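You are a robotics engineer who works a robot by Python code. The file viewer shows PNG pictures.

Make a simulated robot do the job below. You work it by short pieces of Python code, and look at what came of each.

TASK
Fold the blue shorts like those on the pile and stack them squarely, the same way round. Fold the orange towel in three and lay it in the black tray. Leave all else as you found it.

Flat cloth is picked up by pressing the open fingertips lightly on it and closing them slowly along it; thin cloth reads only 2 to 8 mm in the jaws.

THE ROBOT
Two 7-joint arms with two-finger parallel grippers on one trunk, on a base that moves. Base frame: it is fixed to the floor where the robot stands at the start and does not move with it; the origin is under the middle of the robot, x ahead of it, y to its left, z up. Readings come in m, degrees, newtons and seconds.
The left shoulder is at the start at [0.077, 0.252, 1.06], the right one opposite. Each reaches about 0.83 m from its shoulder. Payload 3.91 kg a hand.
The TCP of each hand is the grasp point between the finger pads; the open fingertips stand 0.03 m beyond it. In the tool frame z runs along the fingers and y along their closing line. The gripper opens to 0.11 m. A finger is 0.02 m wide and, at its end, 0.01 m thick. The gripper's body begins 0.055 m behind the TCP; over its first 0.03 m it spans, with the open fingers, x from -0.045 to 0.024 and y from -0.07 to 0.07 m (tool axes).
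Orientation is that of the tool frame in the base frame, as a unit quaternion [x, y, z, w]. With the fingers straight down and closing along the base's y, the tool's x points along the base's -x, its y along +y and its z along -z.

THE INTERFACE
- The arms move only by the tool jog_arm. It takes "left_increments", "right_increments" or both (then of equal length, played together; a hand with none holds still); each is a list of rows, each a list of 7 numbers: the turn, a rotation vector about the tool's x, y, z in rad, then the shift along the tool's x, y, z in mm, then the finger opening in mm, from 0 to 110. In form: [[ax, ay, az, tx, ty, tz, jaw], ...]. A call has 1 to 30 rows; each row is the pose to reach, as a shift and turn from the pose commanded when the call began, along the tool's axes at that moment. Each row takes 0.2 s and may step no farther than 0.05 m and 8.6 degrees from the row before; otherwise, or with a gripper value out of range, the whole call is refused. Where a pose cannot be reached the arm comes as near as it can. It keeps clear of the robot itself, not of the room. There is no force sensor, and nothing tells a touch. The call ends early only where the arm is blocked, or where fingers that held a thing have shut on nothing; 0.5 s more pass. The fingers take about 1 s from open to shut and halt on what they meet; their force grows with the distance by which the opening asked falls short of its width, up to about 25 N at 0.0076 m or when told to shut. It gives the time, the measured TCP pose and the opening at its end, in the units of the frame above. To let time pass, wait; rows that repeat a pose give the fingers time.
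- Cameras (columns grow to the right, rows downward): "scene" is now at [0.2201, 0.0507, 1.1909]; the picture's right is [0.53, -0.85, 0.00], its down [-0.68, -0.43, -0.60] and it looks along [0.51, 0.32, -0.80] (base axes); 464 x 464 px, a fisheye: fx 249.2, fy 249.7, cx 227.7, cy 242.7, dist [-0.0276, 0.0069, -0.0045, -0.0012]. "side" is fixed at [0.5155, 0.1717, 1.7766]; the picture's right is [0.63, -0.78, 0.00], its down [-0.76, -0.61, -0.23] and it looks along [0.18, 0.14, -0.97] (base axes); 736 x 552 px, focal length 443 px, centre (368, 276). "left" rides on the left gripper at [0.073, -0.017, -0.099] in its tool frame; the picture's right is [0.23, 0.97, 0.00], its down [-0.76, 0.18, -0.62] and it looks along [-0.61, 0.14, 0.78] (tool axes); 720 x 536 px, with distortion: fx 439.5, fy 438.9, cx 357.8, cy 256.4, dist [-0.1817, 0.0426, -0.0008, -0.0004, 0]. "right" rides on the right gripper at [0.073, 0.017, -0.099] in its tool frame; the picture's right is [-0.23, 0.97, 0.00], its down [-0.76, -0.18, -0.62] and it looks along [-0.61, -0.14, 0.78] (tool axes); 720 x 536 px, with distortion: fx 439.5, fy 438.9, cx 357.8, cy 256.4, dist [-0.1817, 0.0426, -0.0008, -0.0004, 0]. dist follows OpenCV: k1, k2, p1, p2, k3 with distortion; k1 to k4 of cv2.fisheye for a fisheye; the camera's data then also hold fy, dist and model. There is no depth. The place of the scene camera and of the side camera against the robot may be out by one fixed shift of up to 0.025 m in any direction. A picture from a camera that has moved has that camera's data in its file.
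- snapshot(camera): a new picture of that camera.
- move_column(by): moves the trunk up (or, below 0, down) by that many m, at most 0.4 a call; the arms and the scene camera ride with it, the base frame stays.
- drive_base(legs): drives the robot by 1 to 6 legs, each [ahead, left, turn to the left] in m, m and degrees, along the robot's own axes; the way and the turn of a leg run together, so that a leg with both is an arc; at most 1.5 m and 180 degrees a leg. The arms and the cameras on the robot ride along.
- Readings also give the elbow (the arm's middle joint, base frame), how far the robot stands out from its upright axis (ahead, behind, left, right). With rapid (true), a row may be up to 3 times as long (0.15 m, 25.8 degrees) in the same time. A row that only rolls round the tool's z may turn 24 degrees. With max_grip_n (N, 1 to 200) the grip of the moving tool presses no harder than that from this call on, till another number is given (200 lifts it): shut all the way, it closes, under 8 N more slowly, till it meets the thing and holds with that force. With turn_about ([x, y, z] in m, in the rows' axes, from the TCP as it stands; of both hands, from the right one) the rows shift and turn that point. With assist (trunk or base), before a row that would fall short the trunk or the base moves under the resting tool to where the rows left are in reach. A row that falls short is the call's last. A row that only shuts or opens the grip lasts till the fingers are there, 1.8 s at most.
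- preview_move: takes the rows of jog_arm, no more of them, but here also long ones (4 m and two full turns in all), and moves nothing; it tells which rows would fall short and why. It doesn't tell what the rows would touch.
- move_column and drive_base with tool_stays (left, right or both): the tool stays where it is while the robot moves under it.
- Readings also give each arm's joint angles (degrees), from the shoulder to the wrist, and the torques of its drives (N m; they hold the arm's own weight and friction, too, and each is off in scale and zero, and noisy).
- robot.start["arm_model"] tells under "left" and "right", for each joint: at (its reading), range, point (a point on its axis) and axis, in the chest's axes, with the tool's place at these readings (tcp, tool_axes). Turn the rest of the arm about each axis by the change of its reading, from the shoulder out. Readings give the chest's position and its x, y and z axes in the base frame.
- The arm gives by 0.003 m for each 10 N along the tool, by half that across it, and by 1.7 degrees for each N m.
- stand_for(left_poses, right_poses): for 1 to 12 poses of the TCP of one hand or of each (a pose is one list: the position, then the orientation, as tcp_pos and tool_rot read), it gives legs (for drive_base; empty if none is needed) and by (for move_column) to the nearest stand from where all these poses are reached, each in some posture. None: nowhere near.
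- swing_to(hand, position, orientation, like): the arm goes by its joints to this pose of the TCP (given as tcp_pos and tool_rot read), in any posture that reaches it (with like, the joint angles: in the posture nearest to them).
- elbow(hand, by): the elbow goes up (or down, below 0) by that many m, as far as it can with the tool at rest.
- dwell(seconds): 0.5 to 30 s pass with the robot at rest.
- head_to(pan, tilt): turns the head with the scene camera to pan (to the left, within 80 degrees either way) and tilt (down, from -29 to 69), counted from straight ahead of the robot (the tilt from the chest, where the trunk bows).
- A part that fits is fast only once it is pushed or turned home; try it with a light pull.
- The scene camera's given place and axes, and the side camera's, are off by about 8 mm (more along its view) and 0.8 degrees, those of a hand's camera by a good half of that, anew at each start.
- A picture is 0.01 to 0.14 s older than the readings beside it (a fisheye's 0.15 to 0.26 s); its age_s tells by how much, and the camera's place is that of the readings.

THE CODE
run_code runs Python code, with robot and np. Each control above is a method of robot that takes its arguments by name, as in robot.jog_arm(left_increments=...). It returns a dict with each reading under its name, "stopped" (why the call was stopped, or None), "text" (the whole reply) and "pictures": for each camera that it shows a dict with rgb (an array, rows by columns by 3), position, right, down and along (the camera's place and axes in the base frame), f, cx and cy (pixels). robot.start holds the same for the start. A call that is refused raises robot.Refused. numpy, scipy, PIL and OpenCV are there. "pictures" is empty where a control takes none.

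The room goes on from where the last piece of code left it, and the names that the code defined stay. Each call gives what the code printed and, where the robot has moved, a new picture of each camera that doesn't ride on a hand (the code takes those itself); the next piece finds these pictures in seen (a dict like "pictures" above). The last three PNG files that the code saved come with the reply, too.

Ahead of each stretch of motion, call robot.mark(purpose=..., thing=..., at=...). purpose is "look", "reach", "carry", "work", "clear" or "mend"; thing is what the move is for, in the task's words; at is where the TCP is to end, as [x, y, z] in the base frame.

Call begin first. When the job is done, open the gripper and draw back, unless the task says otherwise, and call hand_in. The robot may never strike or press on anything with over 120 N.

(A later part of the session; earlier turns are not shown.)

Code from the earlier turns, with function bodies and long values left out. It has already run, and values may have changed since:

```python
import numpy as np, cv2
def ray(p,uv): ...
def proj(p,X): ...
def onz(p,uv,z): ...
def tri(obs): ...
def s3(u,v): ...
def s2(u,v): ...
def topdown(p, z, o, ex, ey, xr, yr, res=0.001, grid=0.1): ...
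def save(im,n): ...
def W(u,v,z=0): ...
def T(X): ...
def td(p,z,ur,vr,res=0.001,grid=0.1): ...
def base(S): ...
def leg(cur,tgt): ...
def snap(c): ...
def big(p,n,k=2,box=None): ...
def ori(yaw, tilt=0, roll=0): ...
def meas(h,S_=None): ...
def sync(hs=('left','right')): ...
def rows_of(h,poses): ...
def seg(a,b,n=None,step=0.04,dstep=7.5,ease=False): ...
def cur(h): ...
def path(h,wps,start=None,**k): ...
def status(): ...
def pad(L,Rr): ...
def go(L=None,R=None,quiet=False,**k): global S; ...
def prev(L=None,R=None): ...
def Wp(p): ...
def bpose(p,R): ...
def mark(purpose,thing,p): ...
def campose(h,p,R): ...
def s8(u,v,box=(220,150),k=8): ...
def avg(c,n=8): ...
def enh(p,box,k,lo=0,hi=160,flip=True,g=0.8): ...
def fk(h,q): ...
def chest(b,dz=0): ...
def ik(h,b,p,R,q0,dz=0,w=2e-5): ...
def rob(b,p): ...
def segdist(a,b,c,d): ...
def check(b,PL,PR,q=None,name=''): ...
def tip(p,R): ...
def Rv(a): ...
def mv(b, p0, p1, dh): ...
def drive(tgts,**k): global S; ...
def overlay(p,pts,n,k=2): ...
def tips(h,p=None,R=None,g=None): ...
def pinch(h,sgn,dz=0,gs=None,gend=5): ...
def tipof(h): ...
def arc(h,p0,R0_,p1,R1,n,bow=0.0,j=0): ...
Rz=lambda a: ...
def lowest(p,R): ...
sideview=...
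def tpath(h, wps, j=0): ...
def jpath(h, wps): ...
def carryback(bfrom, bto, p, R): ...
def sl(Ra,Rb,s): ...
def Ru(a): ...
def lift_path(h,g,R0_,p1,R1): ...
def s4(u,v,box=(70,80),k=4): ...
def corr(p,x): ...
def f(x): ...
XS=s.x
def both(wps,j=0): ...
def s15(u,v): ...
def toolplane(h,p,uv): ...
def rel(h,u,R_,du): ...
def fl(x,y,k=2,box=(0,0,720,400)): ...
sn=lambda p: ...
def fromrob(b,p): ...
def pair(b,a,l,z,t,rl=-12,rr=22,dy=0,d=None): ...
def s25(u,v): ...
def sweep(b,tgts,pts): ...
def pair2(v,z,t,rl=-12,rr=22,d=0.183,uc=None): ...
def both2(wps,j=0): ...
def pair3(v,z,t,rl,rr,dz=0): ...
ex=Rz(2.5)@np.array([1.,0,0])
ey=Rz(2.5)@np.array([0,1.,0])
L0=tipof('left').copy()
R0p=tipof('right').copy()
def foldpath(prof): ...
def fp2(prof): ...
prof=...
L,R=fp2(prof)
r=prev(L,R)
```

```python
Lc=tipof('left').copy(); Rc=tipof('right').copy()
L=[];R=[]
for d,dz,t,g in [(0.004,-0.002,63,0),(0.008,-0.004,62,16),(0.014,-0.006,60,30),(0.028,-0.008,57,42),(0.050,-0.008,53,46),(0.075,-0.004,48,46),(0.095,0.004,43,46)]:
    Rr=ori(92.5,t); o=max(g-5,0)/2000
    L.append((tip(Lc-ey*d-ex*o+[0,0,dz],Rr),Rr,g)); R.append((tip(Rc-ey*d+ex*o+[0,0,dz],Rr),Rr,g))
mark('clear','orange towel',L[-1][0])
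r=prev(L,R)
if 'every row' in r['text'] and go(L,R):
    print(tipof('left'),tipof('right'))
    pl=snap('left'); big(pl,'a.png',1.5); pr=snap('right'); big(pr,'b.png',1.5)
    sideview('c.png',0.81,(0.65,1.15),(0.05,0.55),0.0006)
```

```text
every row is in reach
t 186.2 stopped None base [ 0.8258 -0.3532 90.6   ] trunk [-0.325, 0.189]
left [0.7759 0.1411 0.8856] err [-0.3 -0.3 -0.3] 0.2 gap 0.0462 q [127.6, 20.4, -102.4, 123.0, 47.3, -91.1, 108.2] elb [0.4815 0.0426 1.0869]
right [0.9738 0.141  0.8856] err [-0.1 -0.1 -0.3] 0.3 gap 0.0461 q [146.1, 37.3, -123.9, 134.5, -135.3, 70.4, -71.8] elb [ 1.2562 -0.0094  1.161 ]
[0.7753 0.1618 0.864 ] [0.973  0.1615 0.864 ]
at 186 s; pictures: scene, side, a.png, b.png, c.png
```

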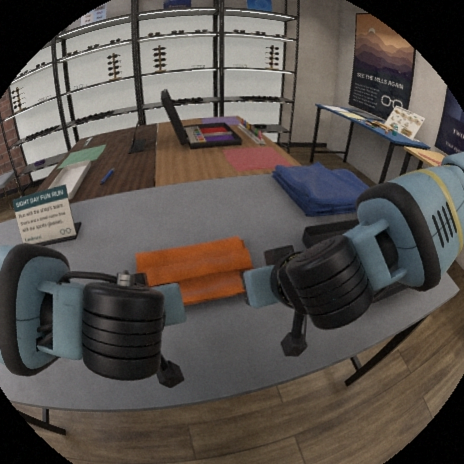

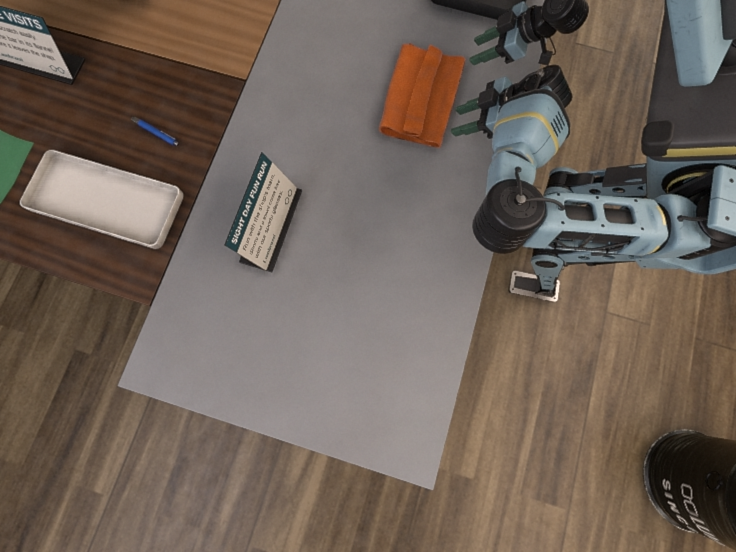

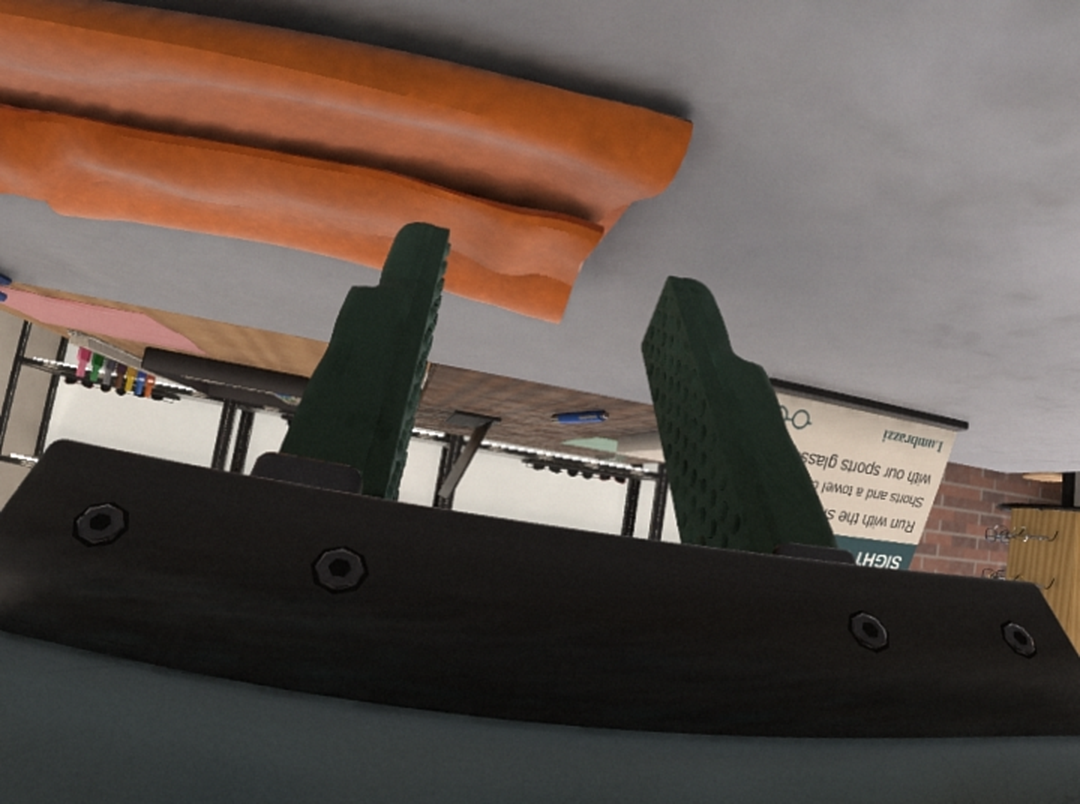

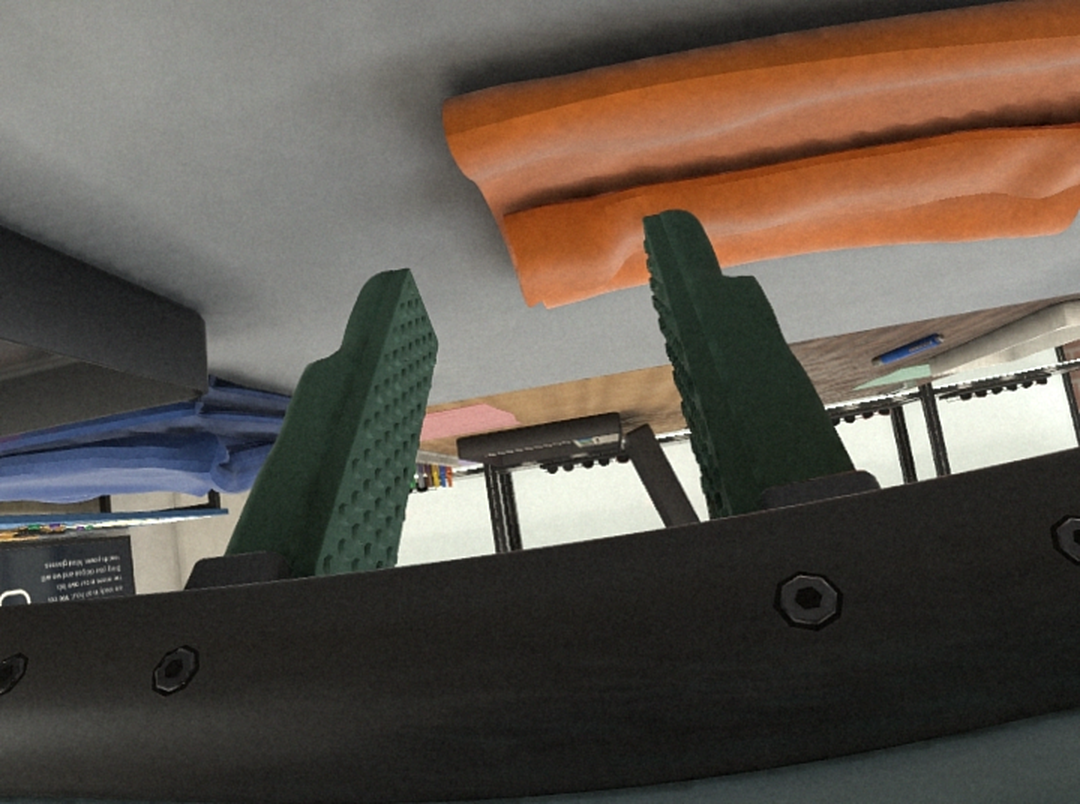

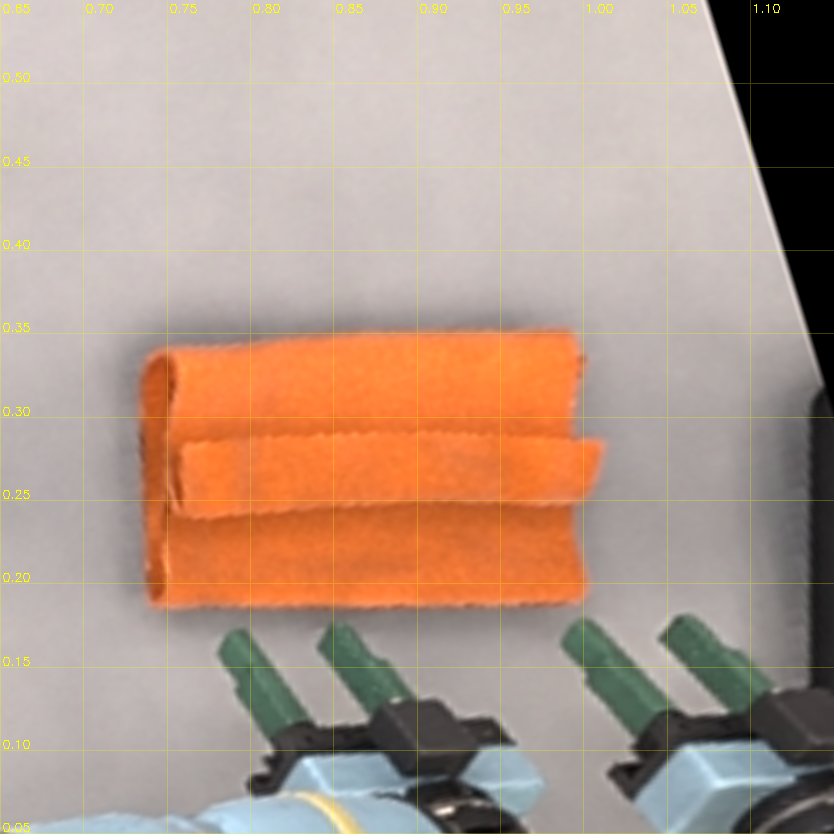

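```python
pl=avg('left',3); pr=avg('right',3); sda=avg('side',4); sc=avg('scene',4)
big(pl,'a.png',5,(260,60,480,230)); big(pr,'b.png',5,(280,50,500,220))
big(dict(rgb=np.clip(sda['f32']*1.6,0,255).astype(np.uint8)),'c.png',9,(370,35,475,155))
```

```text
at 186 s; pictures: a.png, b.png, c.png
```

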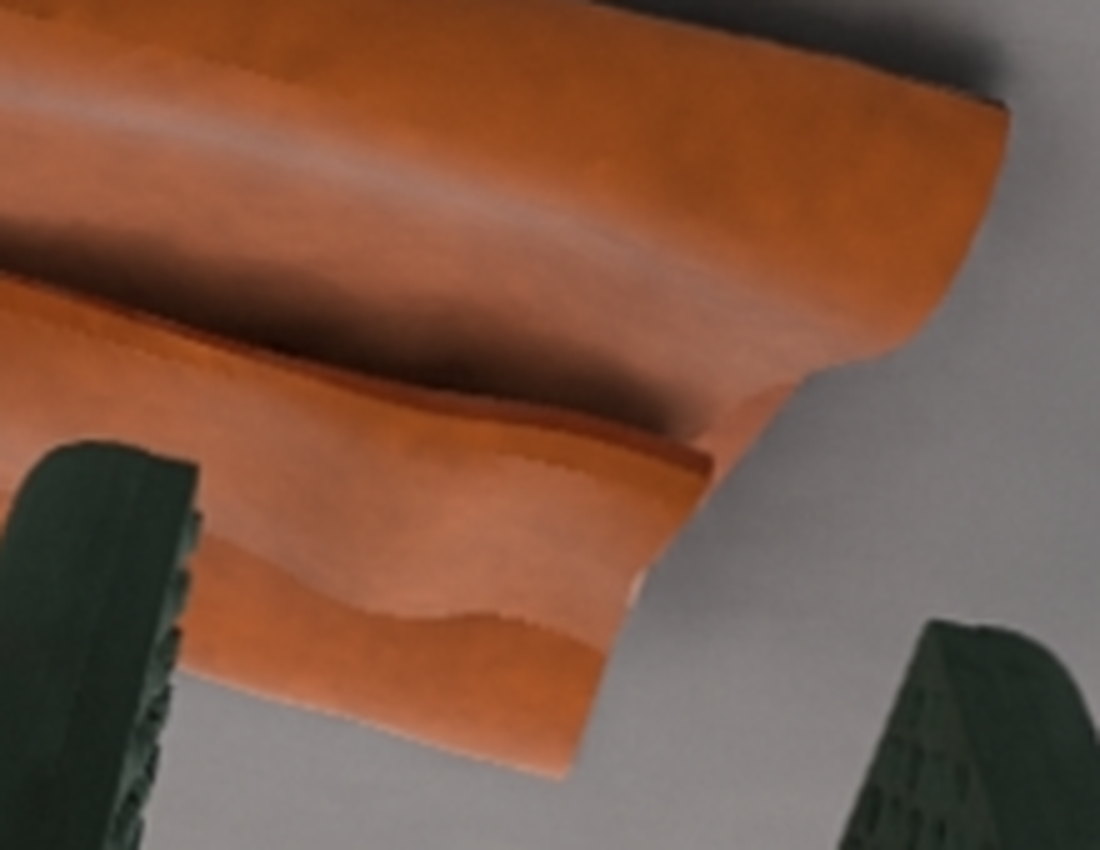

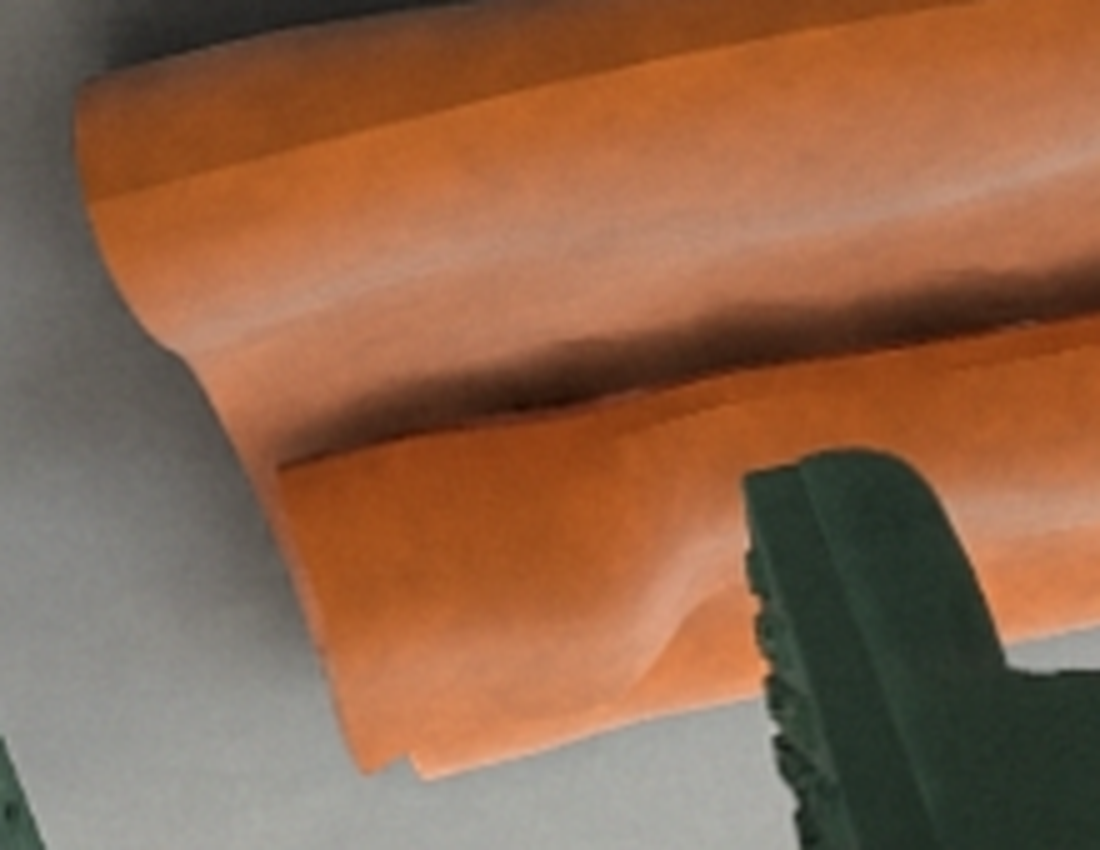

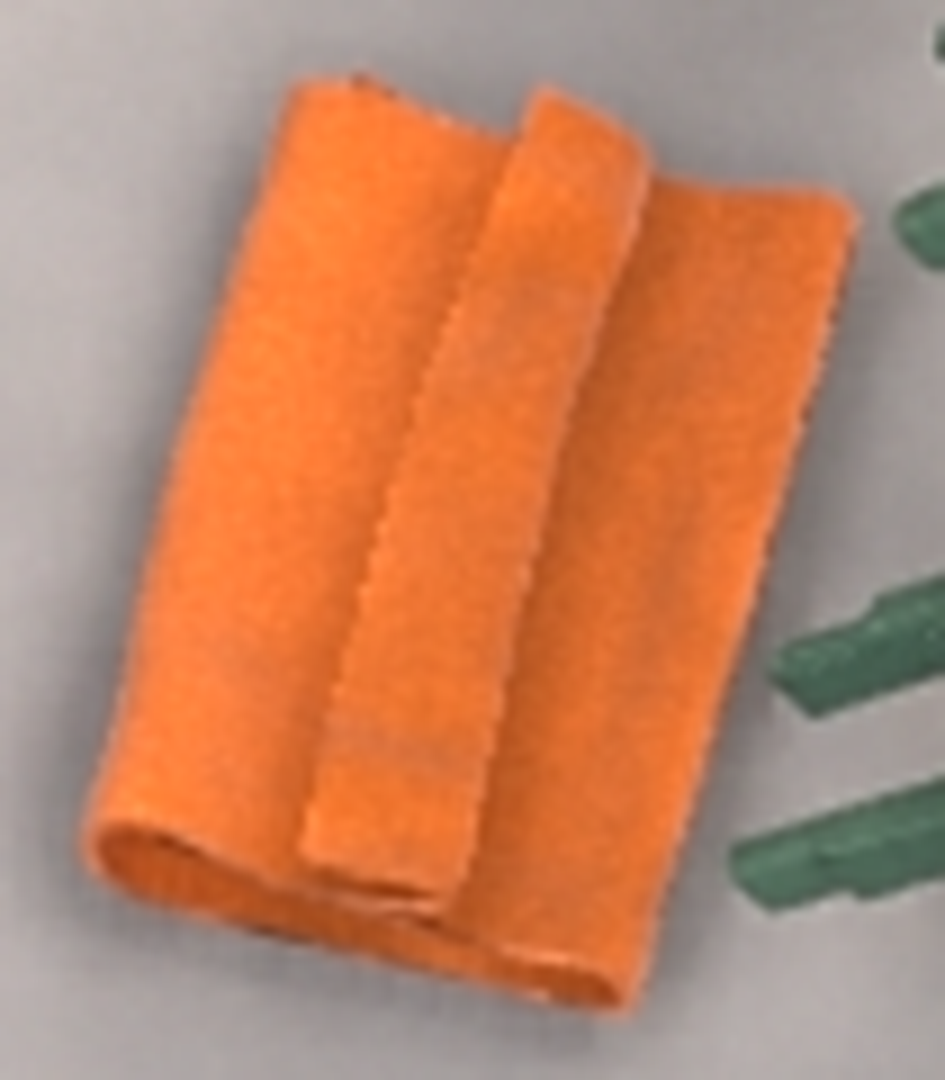

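```python
def z_(u,v,k,b): return [(u+.5)/k-.5+b[0],(v+.5)/k-.5+b[1]]
bl=(260,60);br=(280,50);bs=(370,35)
for n,o in [('L strip corner',[(pl,z_(607,653,5,bl)),(sda,z_(300,852,9,bs))]),
            ('L far loop top',[(pl,z_(568,778,5,bl)),(sda,z_(125,820,9,bs))]),
            ('L near loop top',[(pl,z_(905,345,5,bl)),(sda,z_(590,958,9,bs))]),
            ('R strip corner',[(pr,z_(365,773,5,br)),(sda,z_(540,88,9,bs))]),
            ('R far loop top',[(pr,z_(420,778,5,br)),(sda,z_(325,78,9,bs))]),
            ('R near loop top',[(pr,z_(165,340,5,br)),(sda,z_(830,192,9,bs))]),
            ('R curl nose',[(pr,z_(280,470,5,br)),(sda,z_(655,170,9,bs))]),
            ('L curl nose',[(pl,z_(712,470,5,bl)),(sda,z_(455,900,9,bs))])]:
    X,e=tri(o); print(n,T(X),e)
```

```text
L strip corner [0.7453 0.2799 0.8247] [0.0056, 0.0056]
L far loop top [0.7379 0.3264 0.8292] [0.0056, 0.0056]
L near loop top [0.7414 0.1972 0.8179] [0.0065, 0.0065]
R strip corner [0.9868 0.2821 0.8351] [0.0022, 0.0022]
R far loop top [0.9844 0.3417 0.8206] [0.0027, 0.0027]
R near loop top [0.9914 0.1971 0.8176] [0.0035, 0.0035]
R curl nose [0.9888 0.2458 0.8109] [0.0042, 0.0042]
L curl nose [0.7475 0.2365 0.8171] [0.0066, 0.0066]
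at 186 s; pictures: none, as the robot has not moved
```

```python
def st(v,z,t,g=56,yaw=91.5):
    Rr=ori(yaw,t); return (np.array([0.786,v,z]),Rr,g),(np.array([0.944,v+0.002,z]),Rr,g)
def both3(wps): return jpath('left',[(*a,n) for (a,c),n in wps]), jpath('right',[(*c,n) for (a,c),n in wps])
mark('mend','orange towel',tip([0.786,0.30,0.817],ori(91.5,-4)))
L,R=both3([(st(0.235,0.866,17),4),(st(0.295,0.852,0),3),(st(0.305,0.835,-4),1),(st(0.303,0.818,-4),2)])
r=prev(L,R)
if 'every row' in r['text'] and go(L,R):
    pl=snap('left'); big(pl,'a.png',1.5); pr=snap('right'); big(pr,'b.png',1.5)
```

```text
every row is in reach
t 188.8 stopped None base [ 0.8258 -0.3532 90.6   ] trunk [-0.325, 0.189]
left [0.7859 0.3046 0.8477] err [-0.  -0.5 -0.2] 0.2 gap 0.0563 q [119.7, -5.2, -89.8, 31.2, 90.6, -91.2, 37.2] elb [0.63   0.0518 1.0478]
right [0.944  0.3064 0.8473] err [ 0.1 -0.7 -0.6] 0.1 gap 0.057 q [128.3, 9.4, -111.8, 48.4, -69.1, 82.1, -145.5] elb [1.1014 0.0585 1.0868]
at 189 s; pictures: scene, side, a.png, b.png
```

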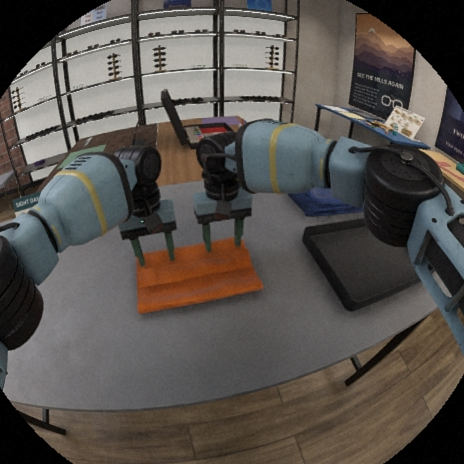

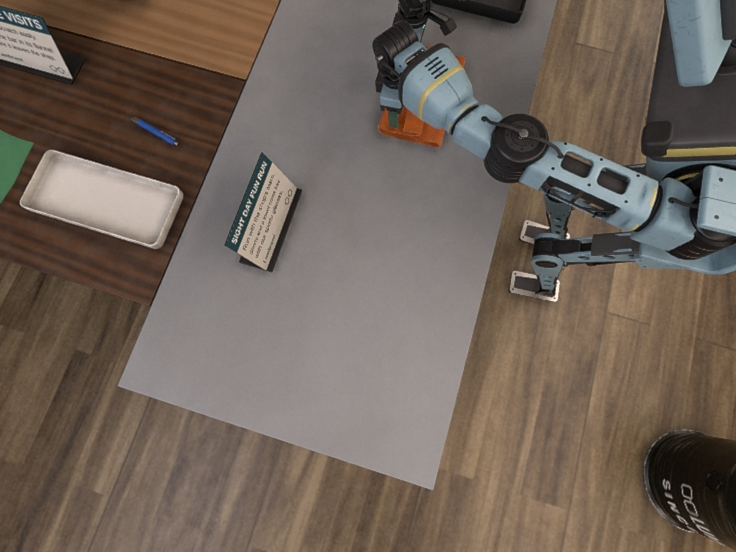

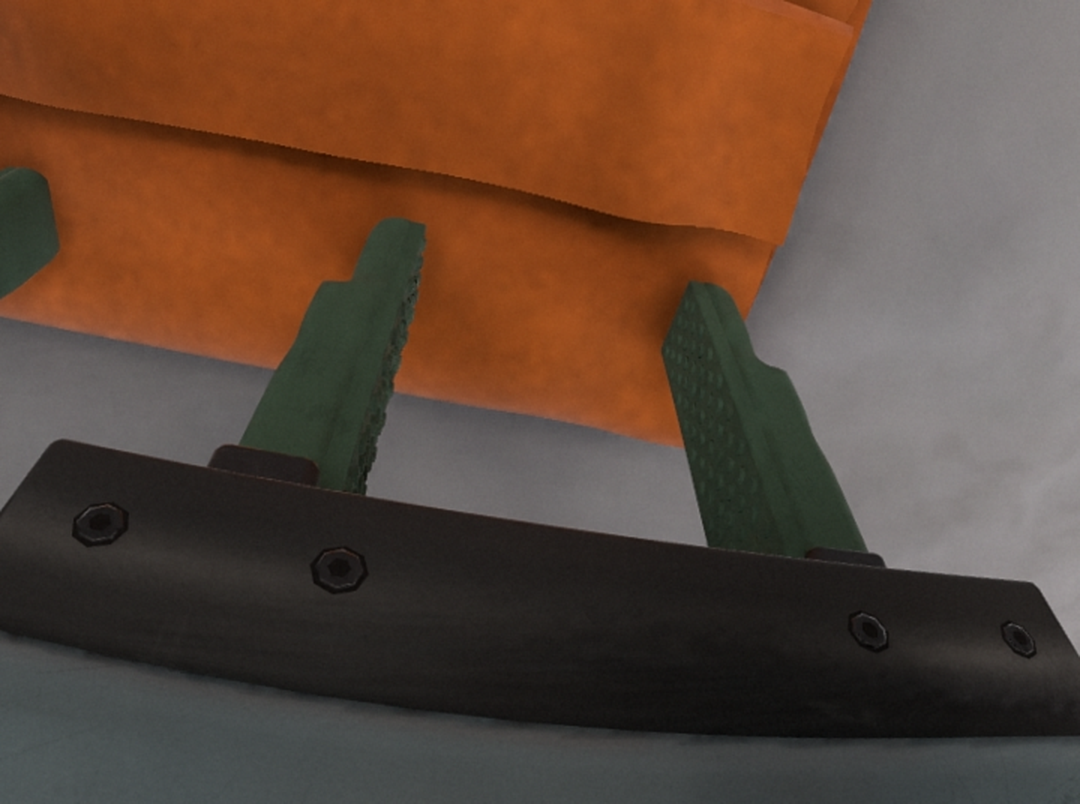

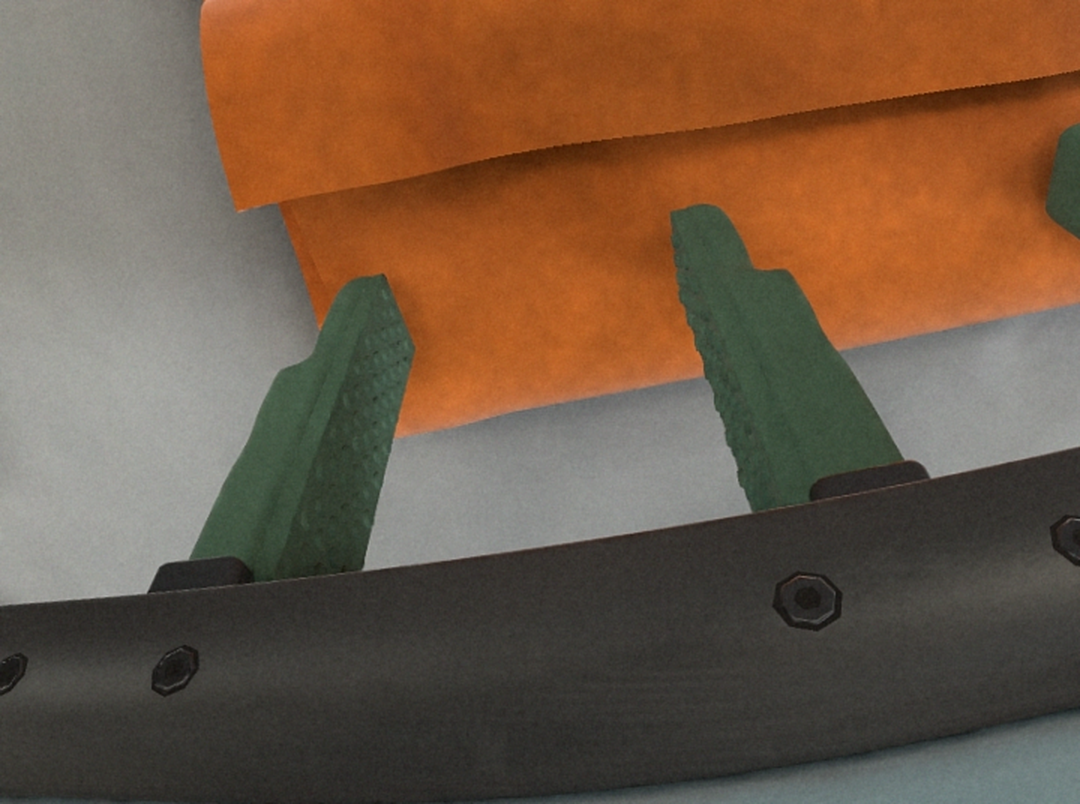

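```python
mark('mend','orange towel',tip([0.786,0.19,0.825],ori(91.5,5)))
L,R=both3([(st(0.294,0.8135,-4),1),(st(0.280,0.8125,-4),1),(st(0.262,0.8135,-4),2),(st(0.243,0.8175,-4),2)])
if go(L,R):
    pl=snap('left'); big(pl,'a.png',1.5); pr=snap('right'); big(pr,'b.png',1.5)
    sc=avg('scene',3); big(sc,'c.png',6,(120,215,285,325))
```

```text
t 190.6 stopped None base [ 0.8258 -0.3532 90.6   ] trunk [-0.325, 0.189]
left [0.7856 0.2445 0.8467] err [-0.3 -0.6 -0.7] 0.3 gap 0.0563 q [120.1, 8.3, -91.3, 63.3, 92.2, -89.7, 55.9] elb [0.5515 0.0555 1.0499]
right [0.944  0.2468 0.8468] err [ 0.  -0.3 -0.6] 0.3 gap 0.0562 q [133.2, 18.7, -114.0, 73.0, -70.4, 76.5, -132.1] elb [1.1552 0.0476 1.113 ]
at 191 s; pictures: scene, side, a.png, b.png, c.png
```

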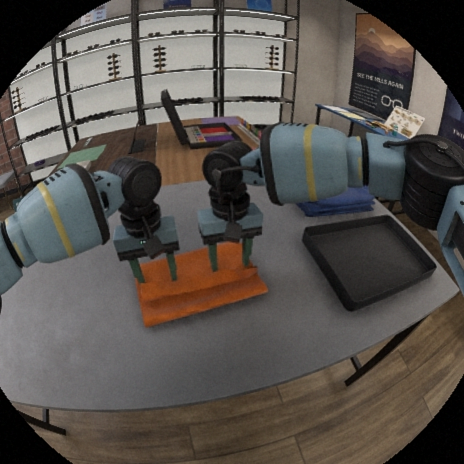

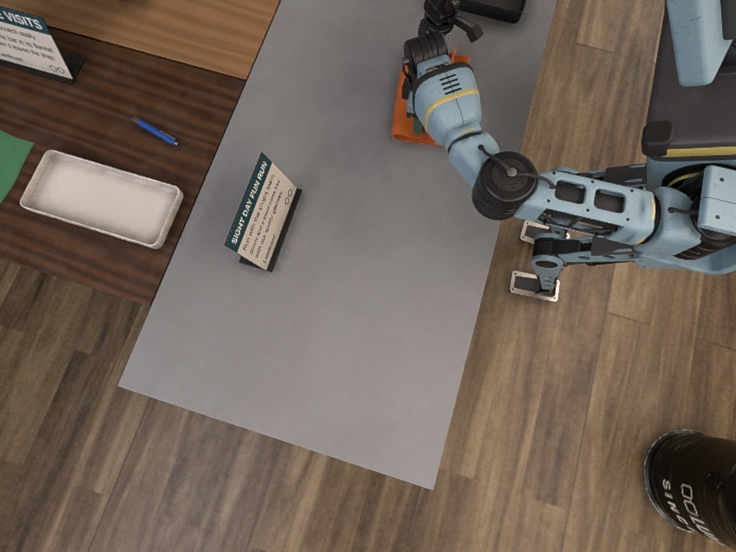

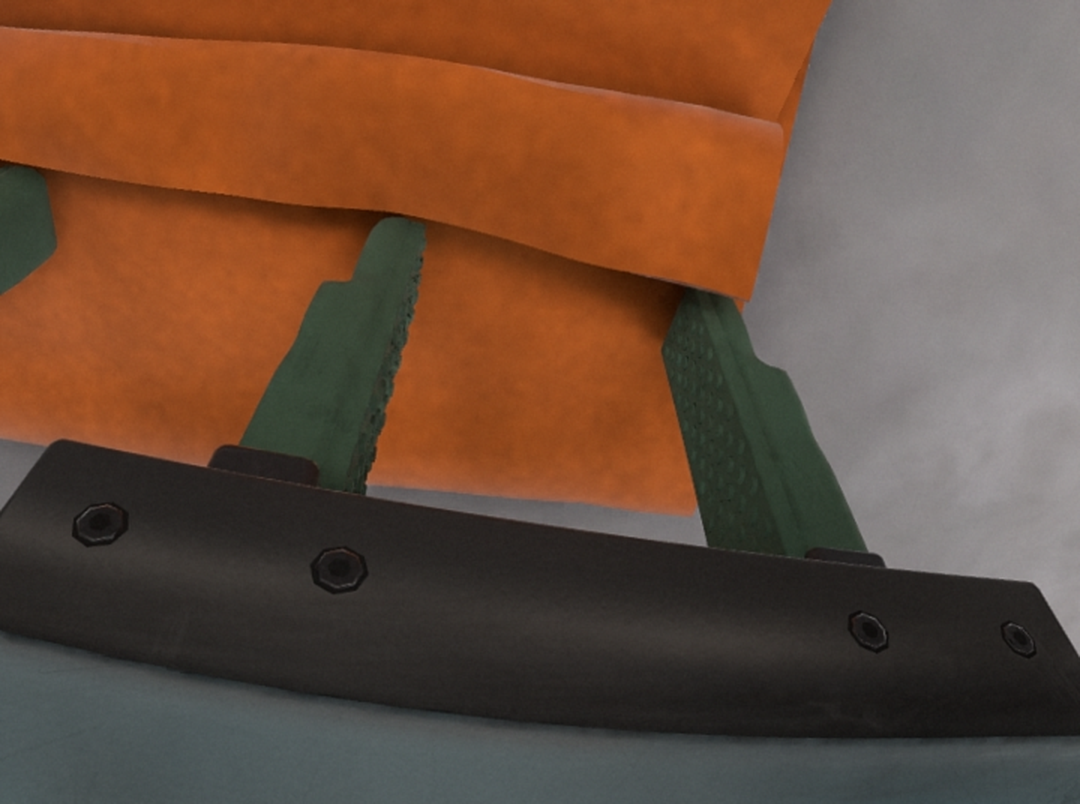

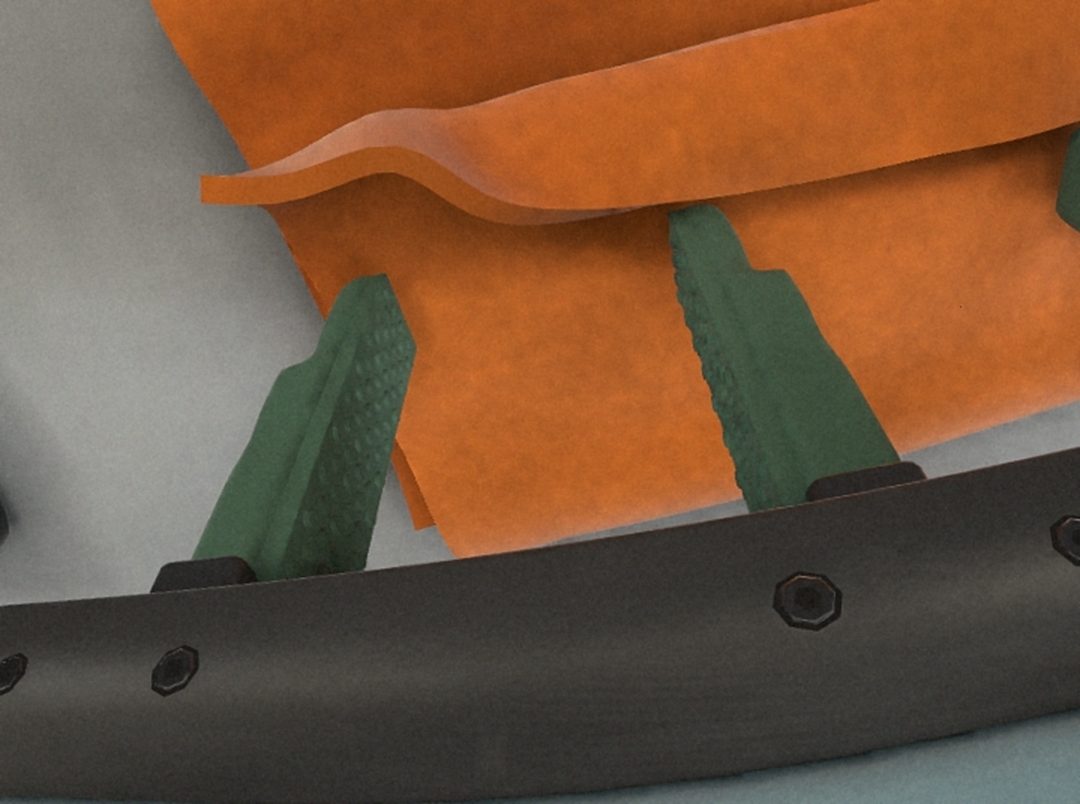

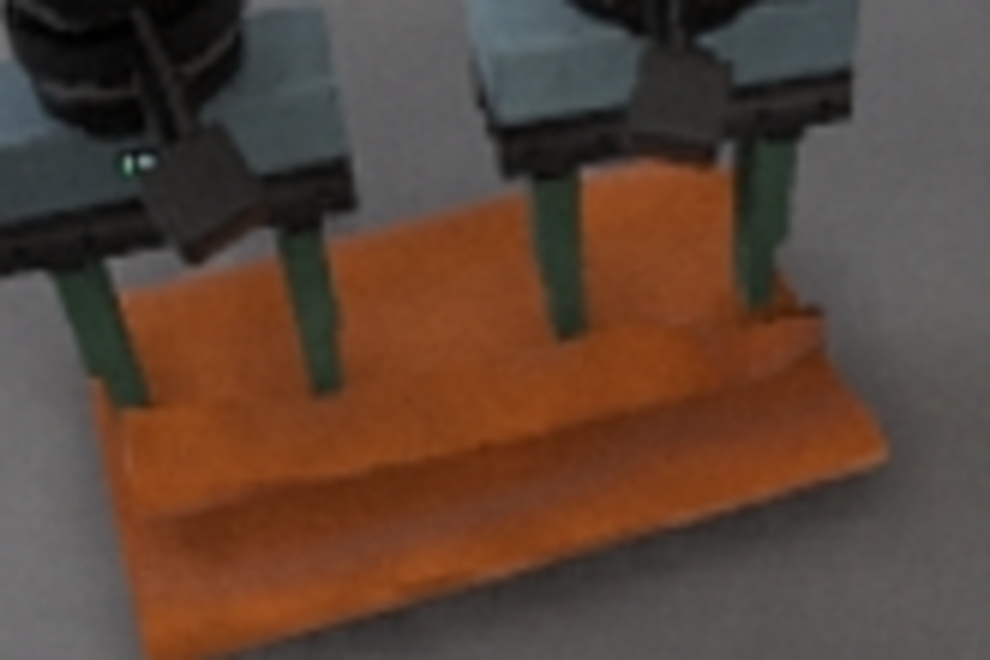

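```python
sc=avg('scene',4)
save(td(corr(sc,XS),0.81,(0.68,1.08),(0.10,0.40),0.0004,0.05),'a.png')
sideview('b.png',0.81,(0.68,1.08),(0.10,0.40),0.0005)
for n,p,uv,z in [('L nose',pl,s15(780,125),0.82),('L edge',pl,s15(750,300),0.825),('L far',pl,s15(693,512),0.825),('R edge',pr,s15(202,190),0.845),('R far',pr,s15(457,555),0.82),('R inner corner',pr,s15(415,527),0.805)]:
    print(n,T(onz(p,uv,z)))
```

```text
L nose [[0.7485 0.1934 0.82  ]]
L edge [[0.7412 0.2292 0.825 ]]
L far [[0.7287 0.2927 0.825 ]]
R edge [[0.9927 0.2011 0.845 ]]
R far [[0.984  0.3258 0.82  ]]
R inner corner [[1.0001 0.3269 0.805 ]]
at 191 s; pictures: a.png, b.png
```

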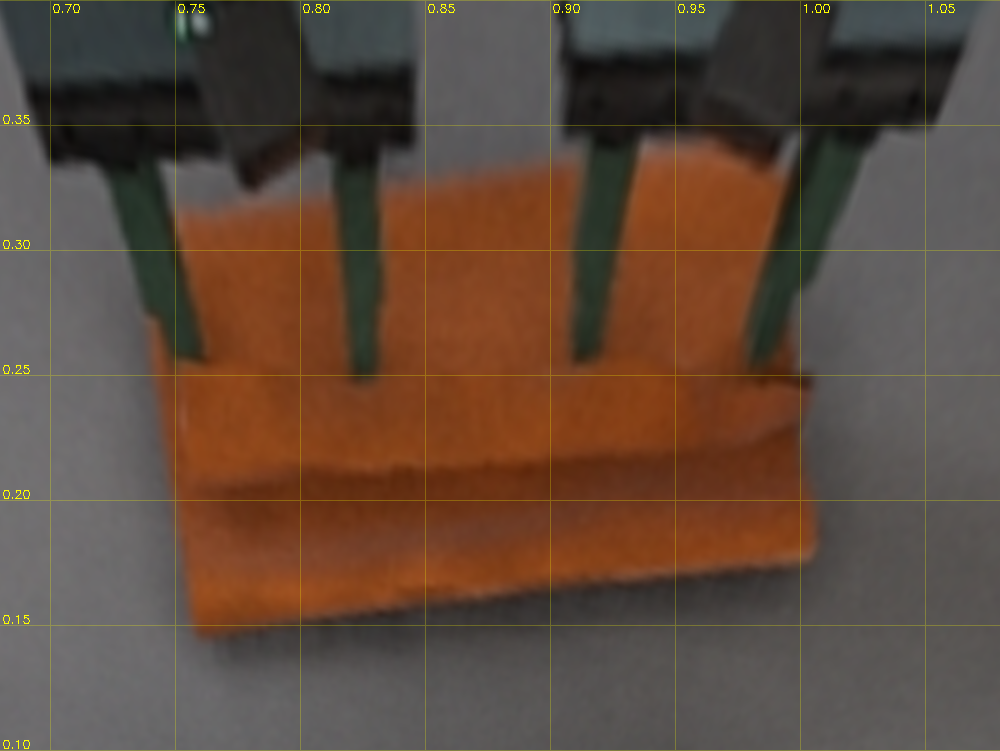

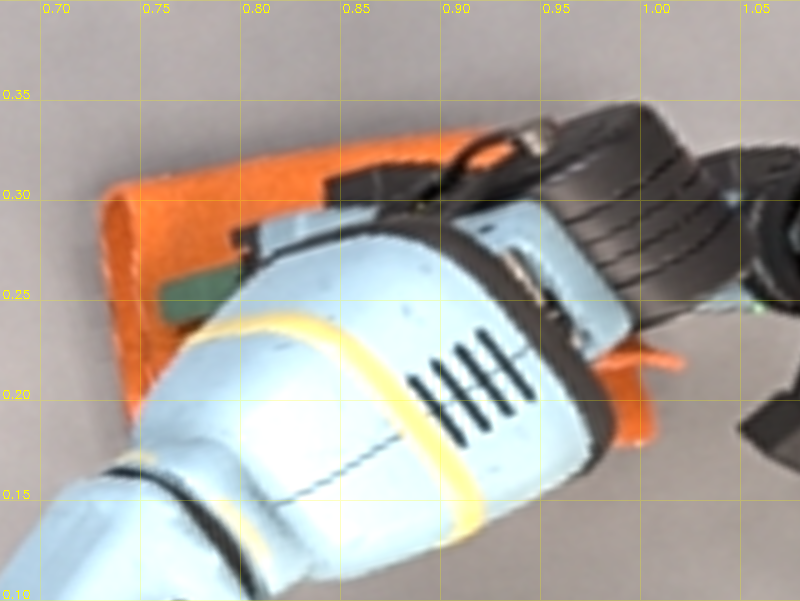

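```python
mark('mend','orange towel',tip([0.951,0.187,0.823],ori(95,4)))
Rl=ori(93,0)
go(jpath('left',[(np.array([0.787,0.249,0.813]),Rl,56,1),(np.array([0.787,0.250,0.8035]),Rl,56,2)]),None)
R=jpath('right',[(np.array([0.945,0.232,0.8165]),ori(93,-4),56,2),(np.array([0.947,0.214,0.8205]),ori(94,-3),56,2),(np.array([0.949,0.198,0.8235]),ori(95,0),56,2),(np.array([0.951,0.187,0.823]),ori(95,4),56,1)])
if go(None,R):
    pl=snap('left'); big(pl,'a.png',1.5); pr=snap('right'); big(pr,'b.png',1.5)
    sc=avg('scene',3); big(sc,'c.png',6,(120,225,285,335))
```

```text
t 191.5 stopped None base [ 0.8258 -0.3532 90.6   ] trunk [-0.325, 0.189]
left [0.787  0.2494 0.8366] err [ 0.  -0.6  3.1] 0.2 gap 0.0562 q [119.5, 8.8, -92.3, 65.7, 88.5, -86.5, 59.6] elb [0.5484 0.0555 1.046 ]
right [0.9439 0.2463 0.8472] err [-0.1 -0.8 -0.2] 0.3 gap 0.0562 q [133.2, 18.7, -114.0, 73.0, -70.3, 76.5, -132.2] elb [1.1552 0.0476 1.113 ]
t 194.1 stopped None base [ 0.8258 -0.3532 90.6   ] trunk [-0.325, 0.189]
left [0.787  0.2494 0.8365] err [ 0.  -0.6  3. ] 0.3 gap 0.0562 q [119.7, 8.8, -92.3, 65.8, 88.5, -86.6, 59.7] elb [0.5483 0.0556 1.0451]
right [0.9512 0.1852 0.8522] err [ 0.   0.3 -0.7] 0.3 gap 0.0562 q [140.1, 27.5, -117.4, 98.5, -79.9, 67.5, -118.5] elb [1.204  0.0247 1.142 ]
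at 194 s; pictures: scene, side, a.png, b.png, c.png
```

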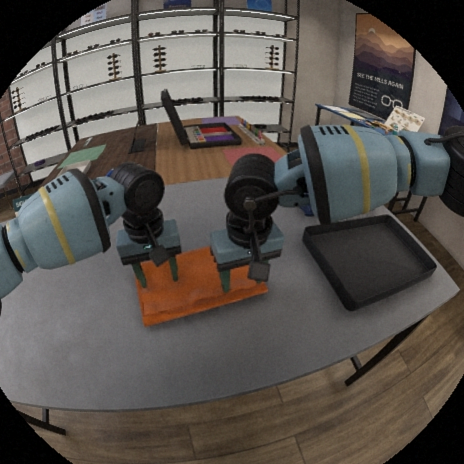

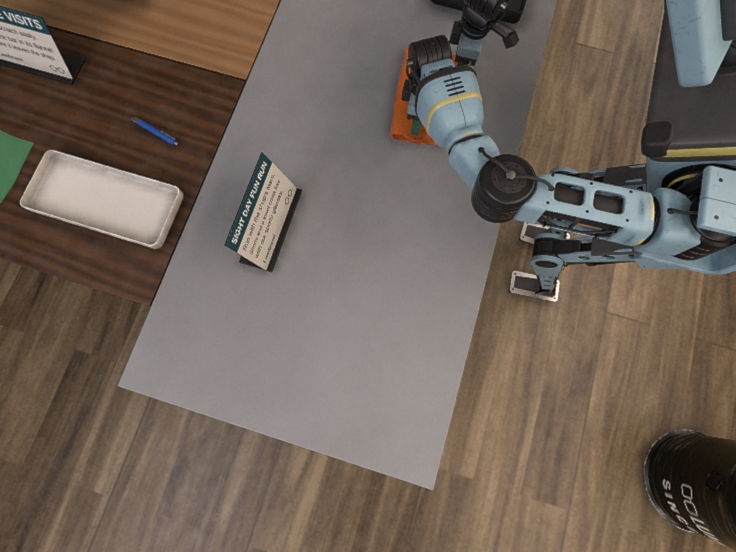

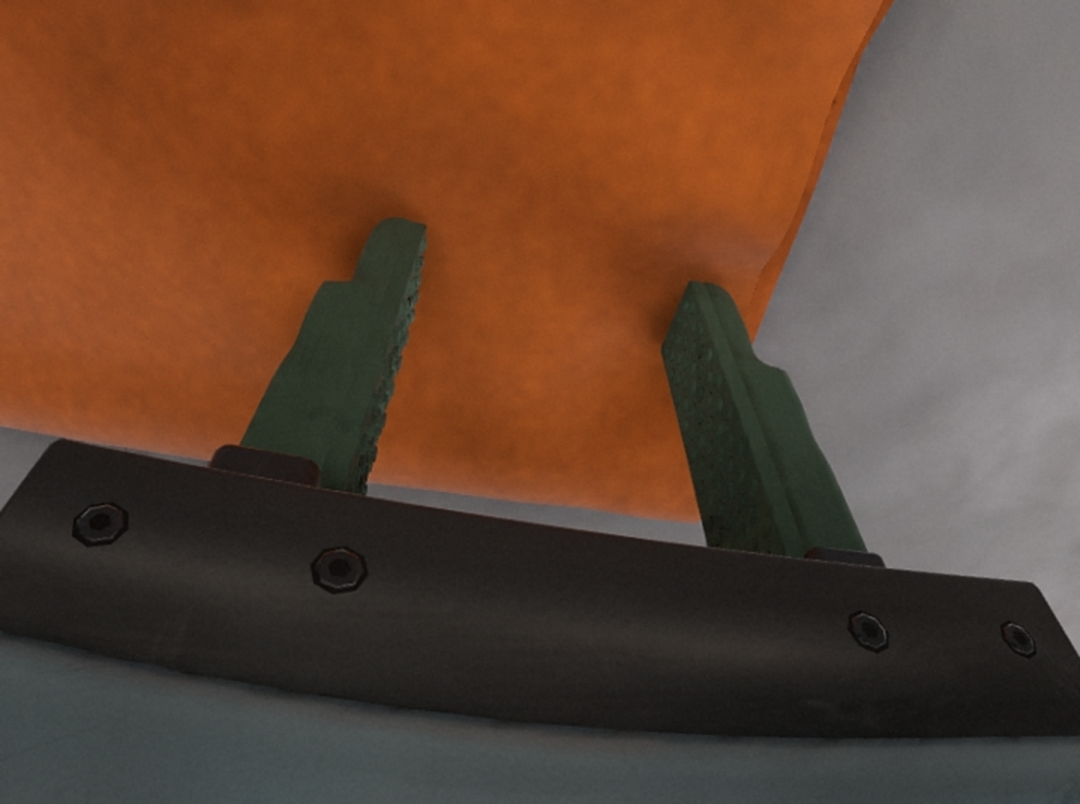

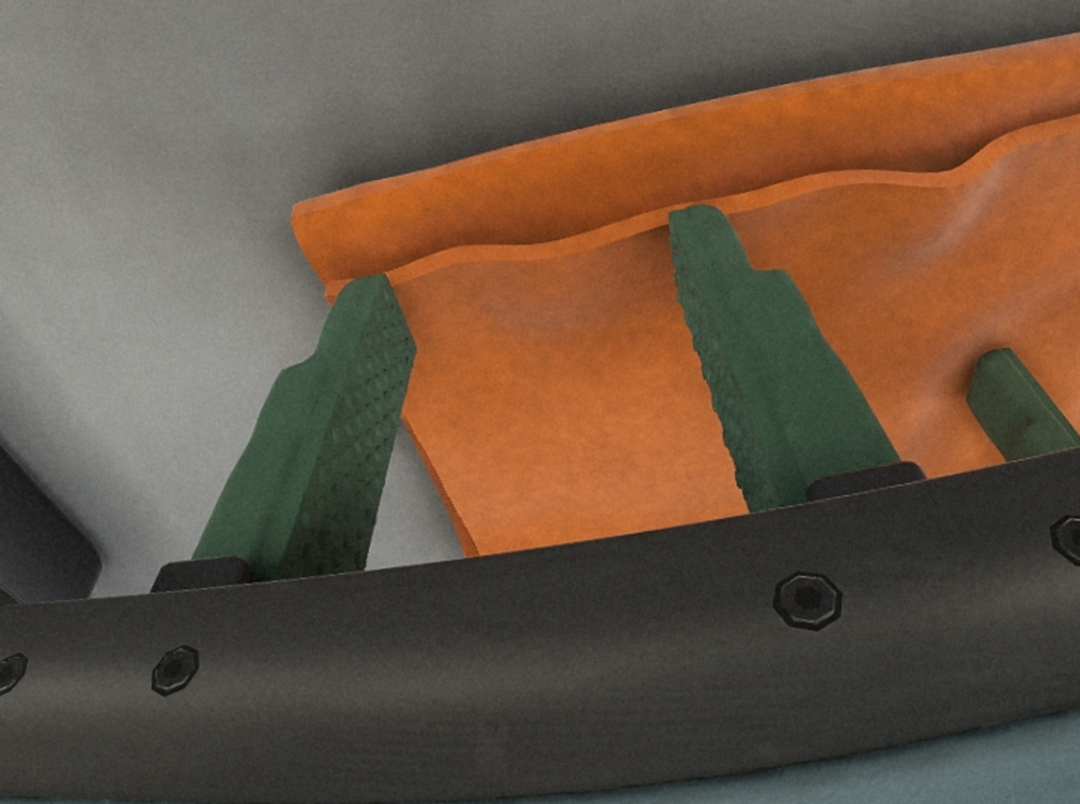

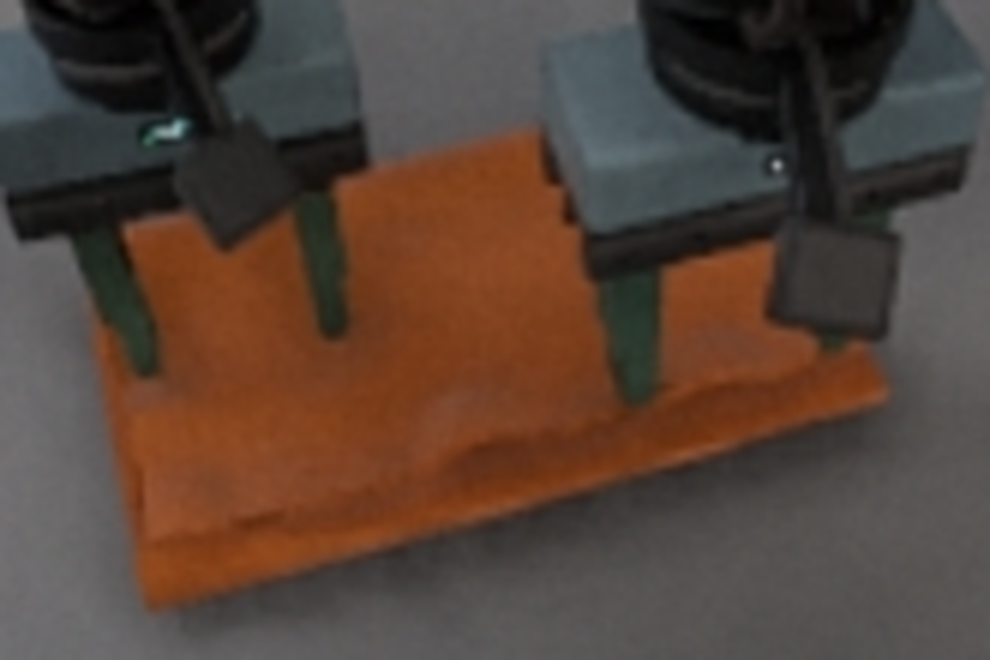

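```python
sc=avg('scene',5); scc=corr(sc,XS); pr=avg('right',2)
save(td(scc,0.81,(0.68,1.08),(0.10,0.40),0.0004,0.05),'a.png')
big(dict(rgb=np.clip(sc['f32']*2.2,0,255).astype(np.uint8)),'b.png',6,(290,195,450,325))
bs=(120,225)
for n,o in [('R flap corner',[(pr,s15(327,290)),(scc,z_(850,345,6,bs))]),('R near fold',[(pr,s15(293,210)),(scc,z_(887,398,6,bs))])]:
    X,e=tri(o); print(n,T(X),e)
for x,y in[(293,208),(500,143),(700,102),(900,66),(1079,36)]: print('fold',T(onz(pr,s15(x,y),0.807)))
for x,y in[(327,290),(470,250),(670,213),(850,172),(1079,115)]: print('edge',T(onz(pr,s15(x,y),0.822)))
```

```text
R flap corner [0.9703 0.1437 0.8838] [0.0007, 0.0007]
R near fold [0.9886 0.1501 0.8456] [0.0011, 0.0011]
fold [[1.005  0.1663 0.807 ]]
fold [[0.954  0.1592 0.807 ]]
fold [[0.91   0.1557 0.807 ]]
fold [[0.8652 0.1514 0.807 ]]
fold [[0.8222 0.1467 0.807 ]]
edge [[0.9979 0.181  0.822 ]]
edge [[0.9632 0.1763 0.822 ]]
edge [[0.9198 0.1736 0.822 ]]
edge [[0.881  0.1684 0.822 ]]
edge [[0.8287 0.1589 0.822 ]]
at 194 s; pictures: a.png, b.png
```

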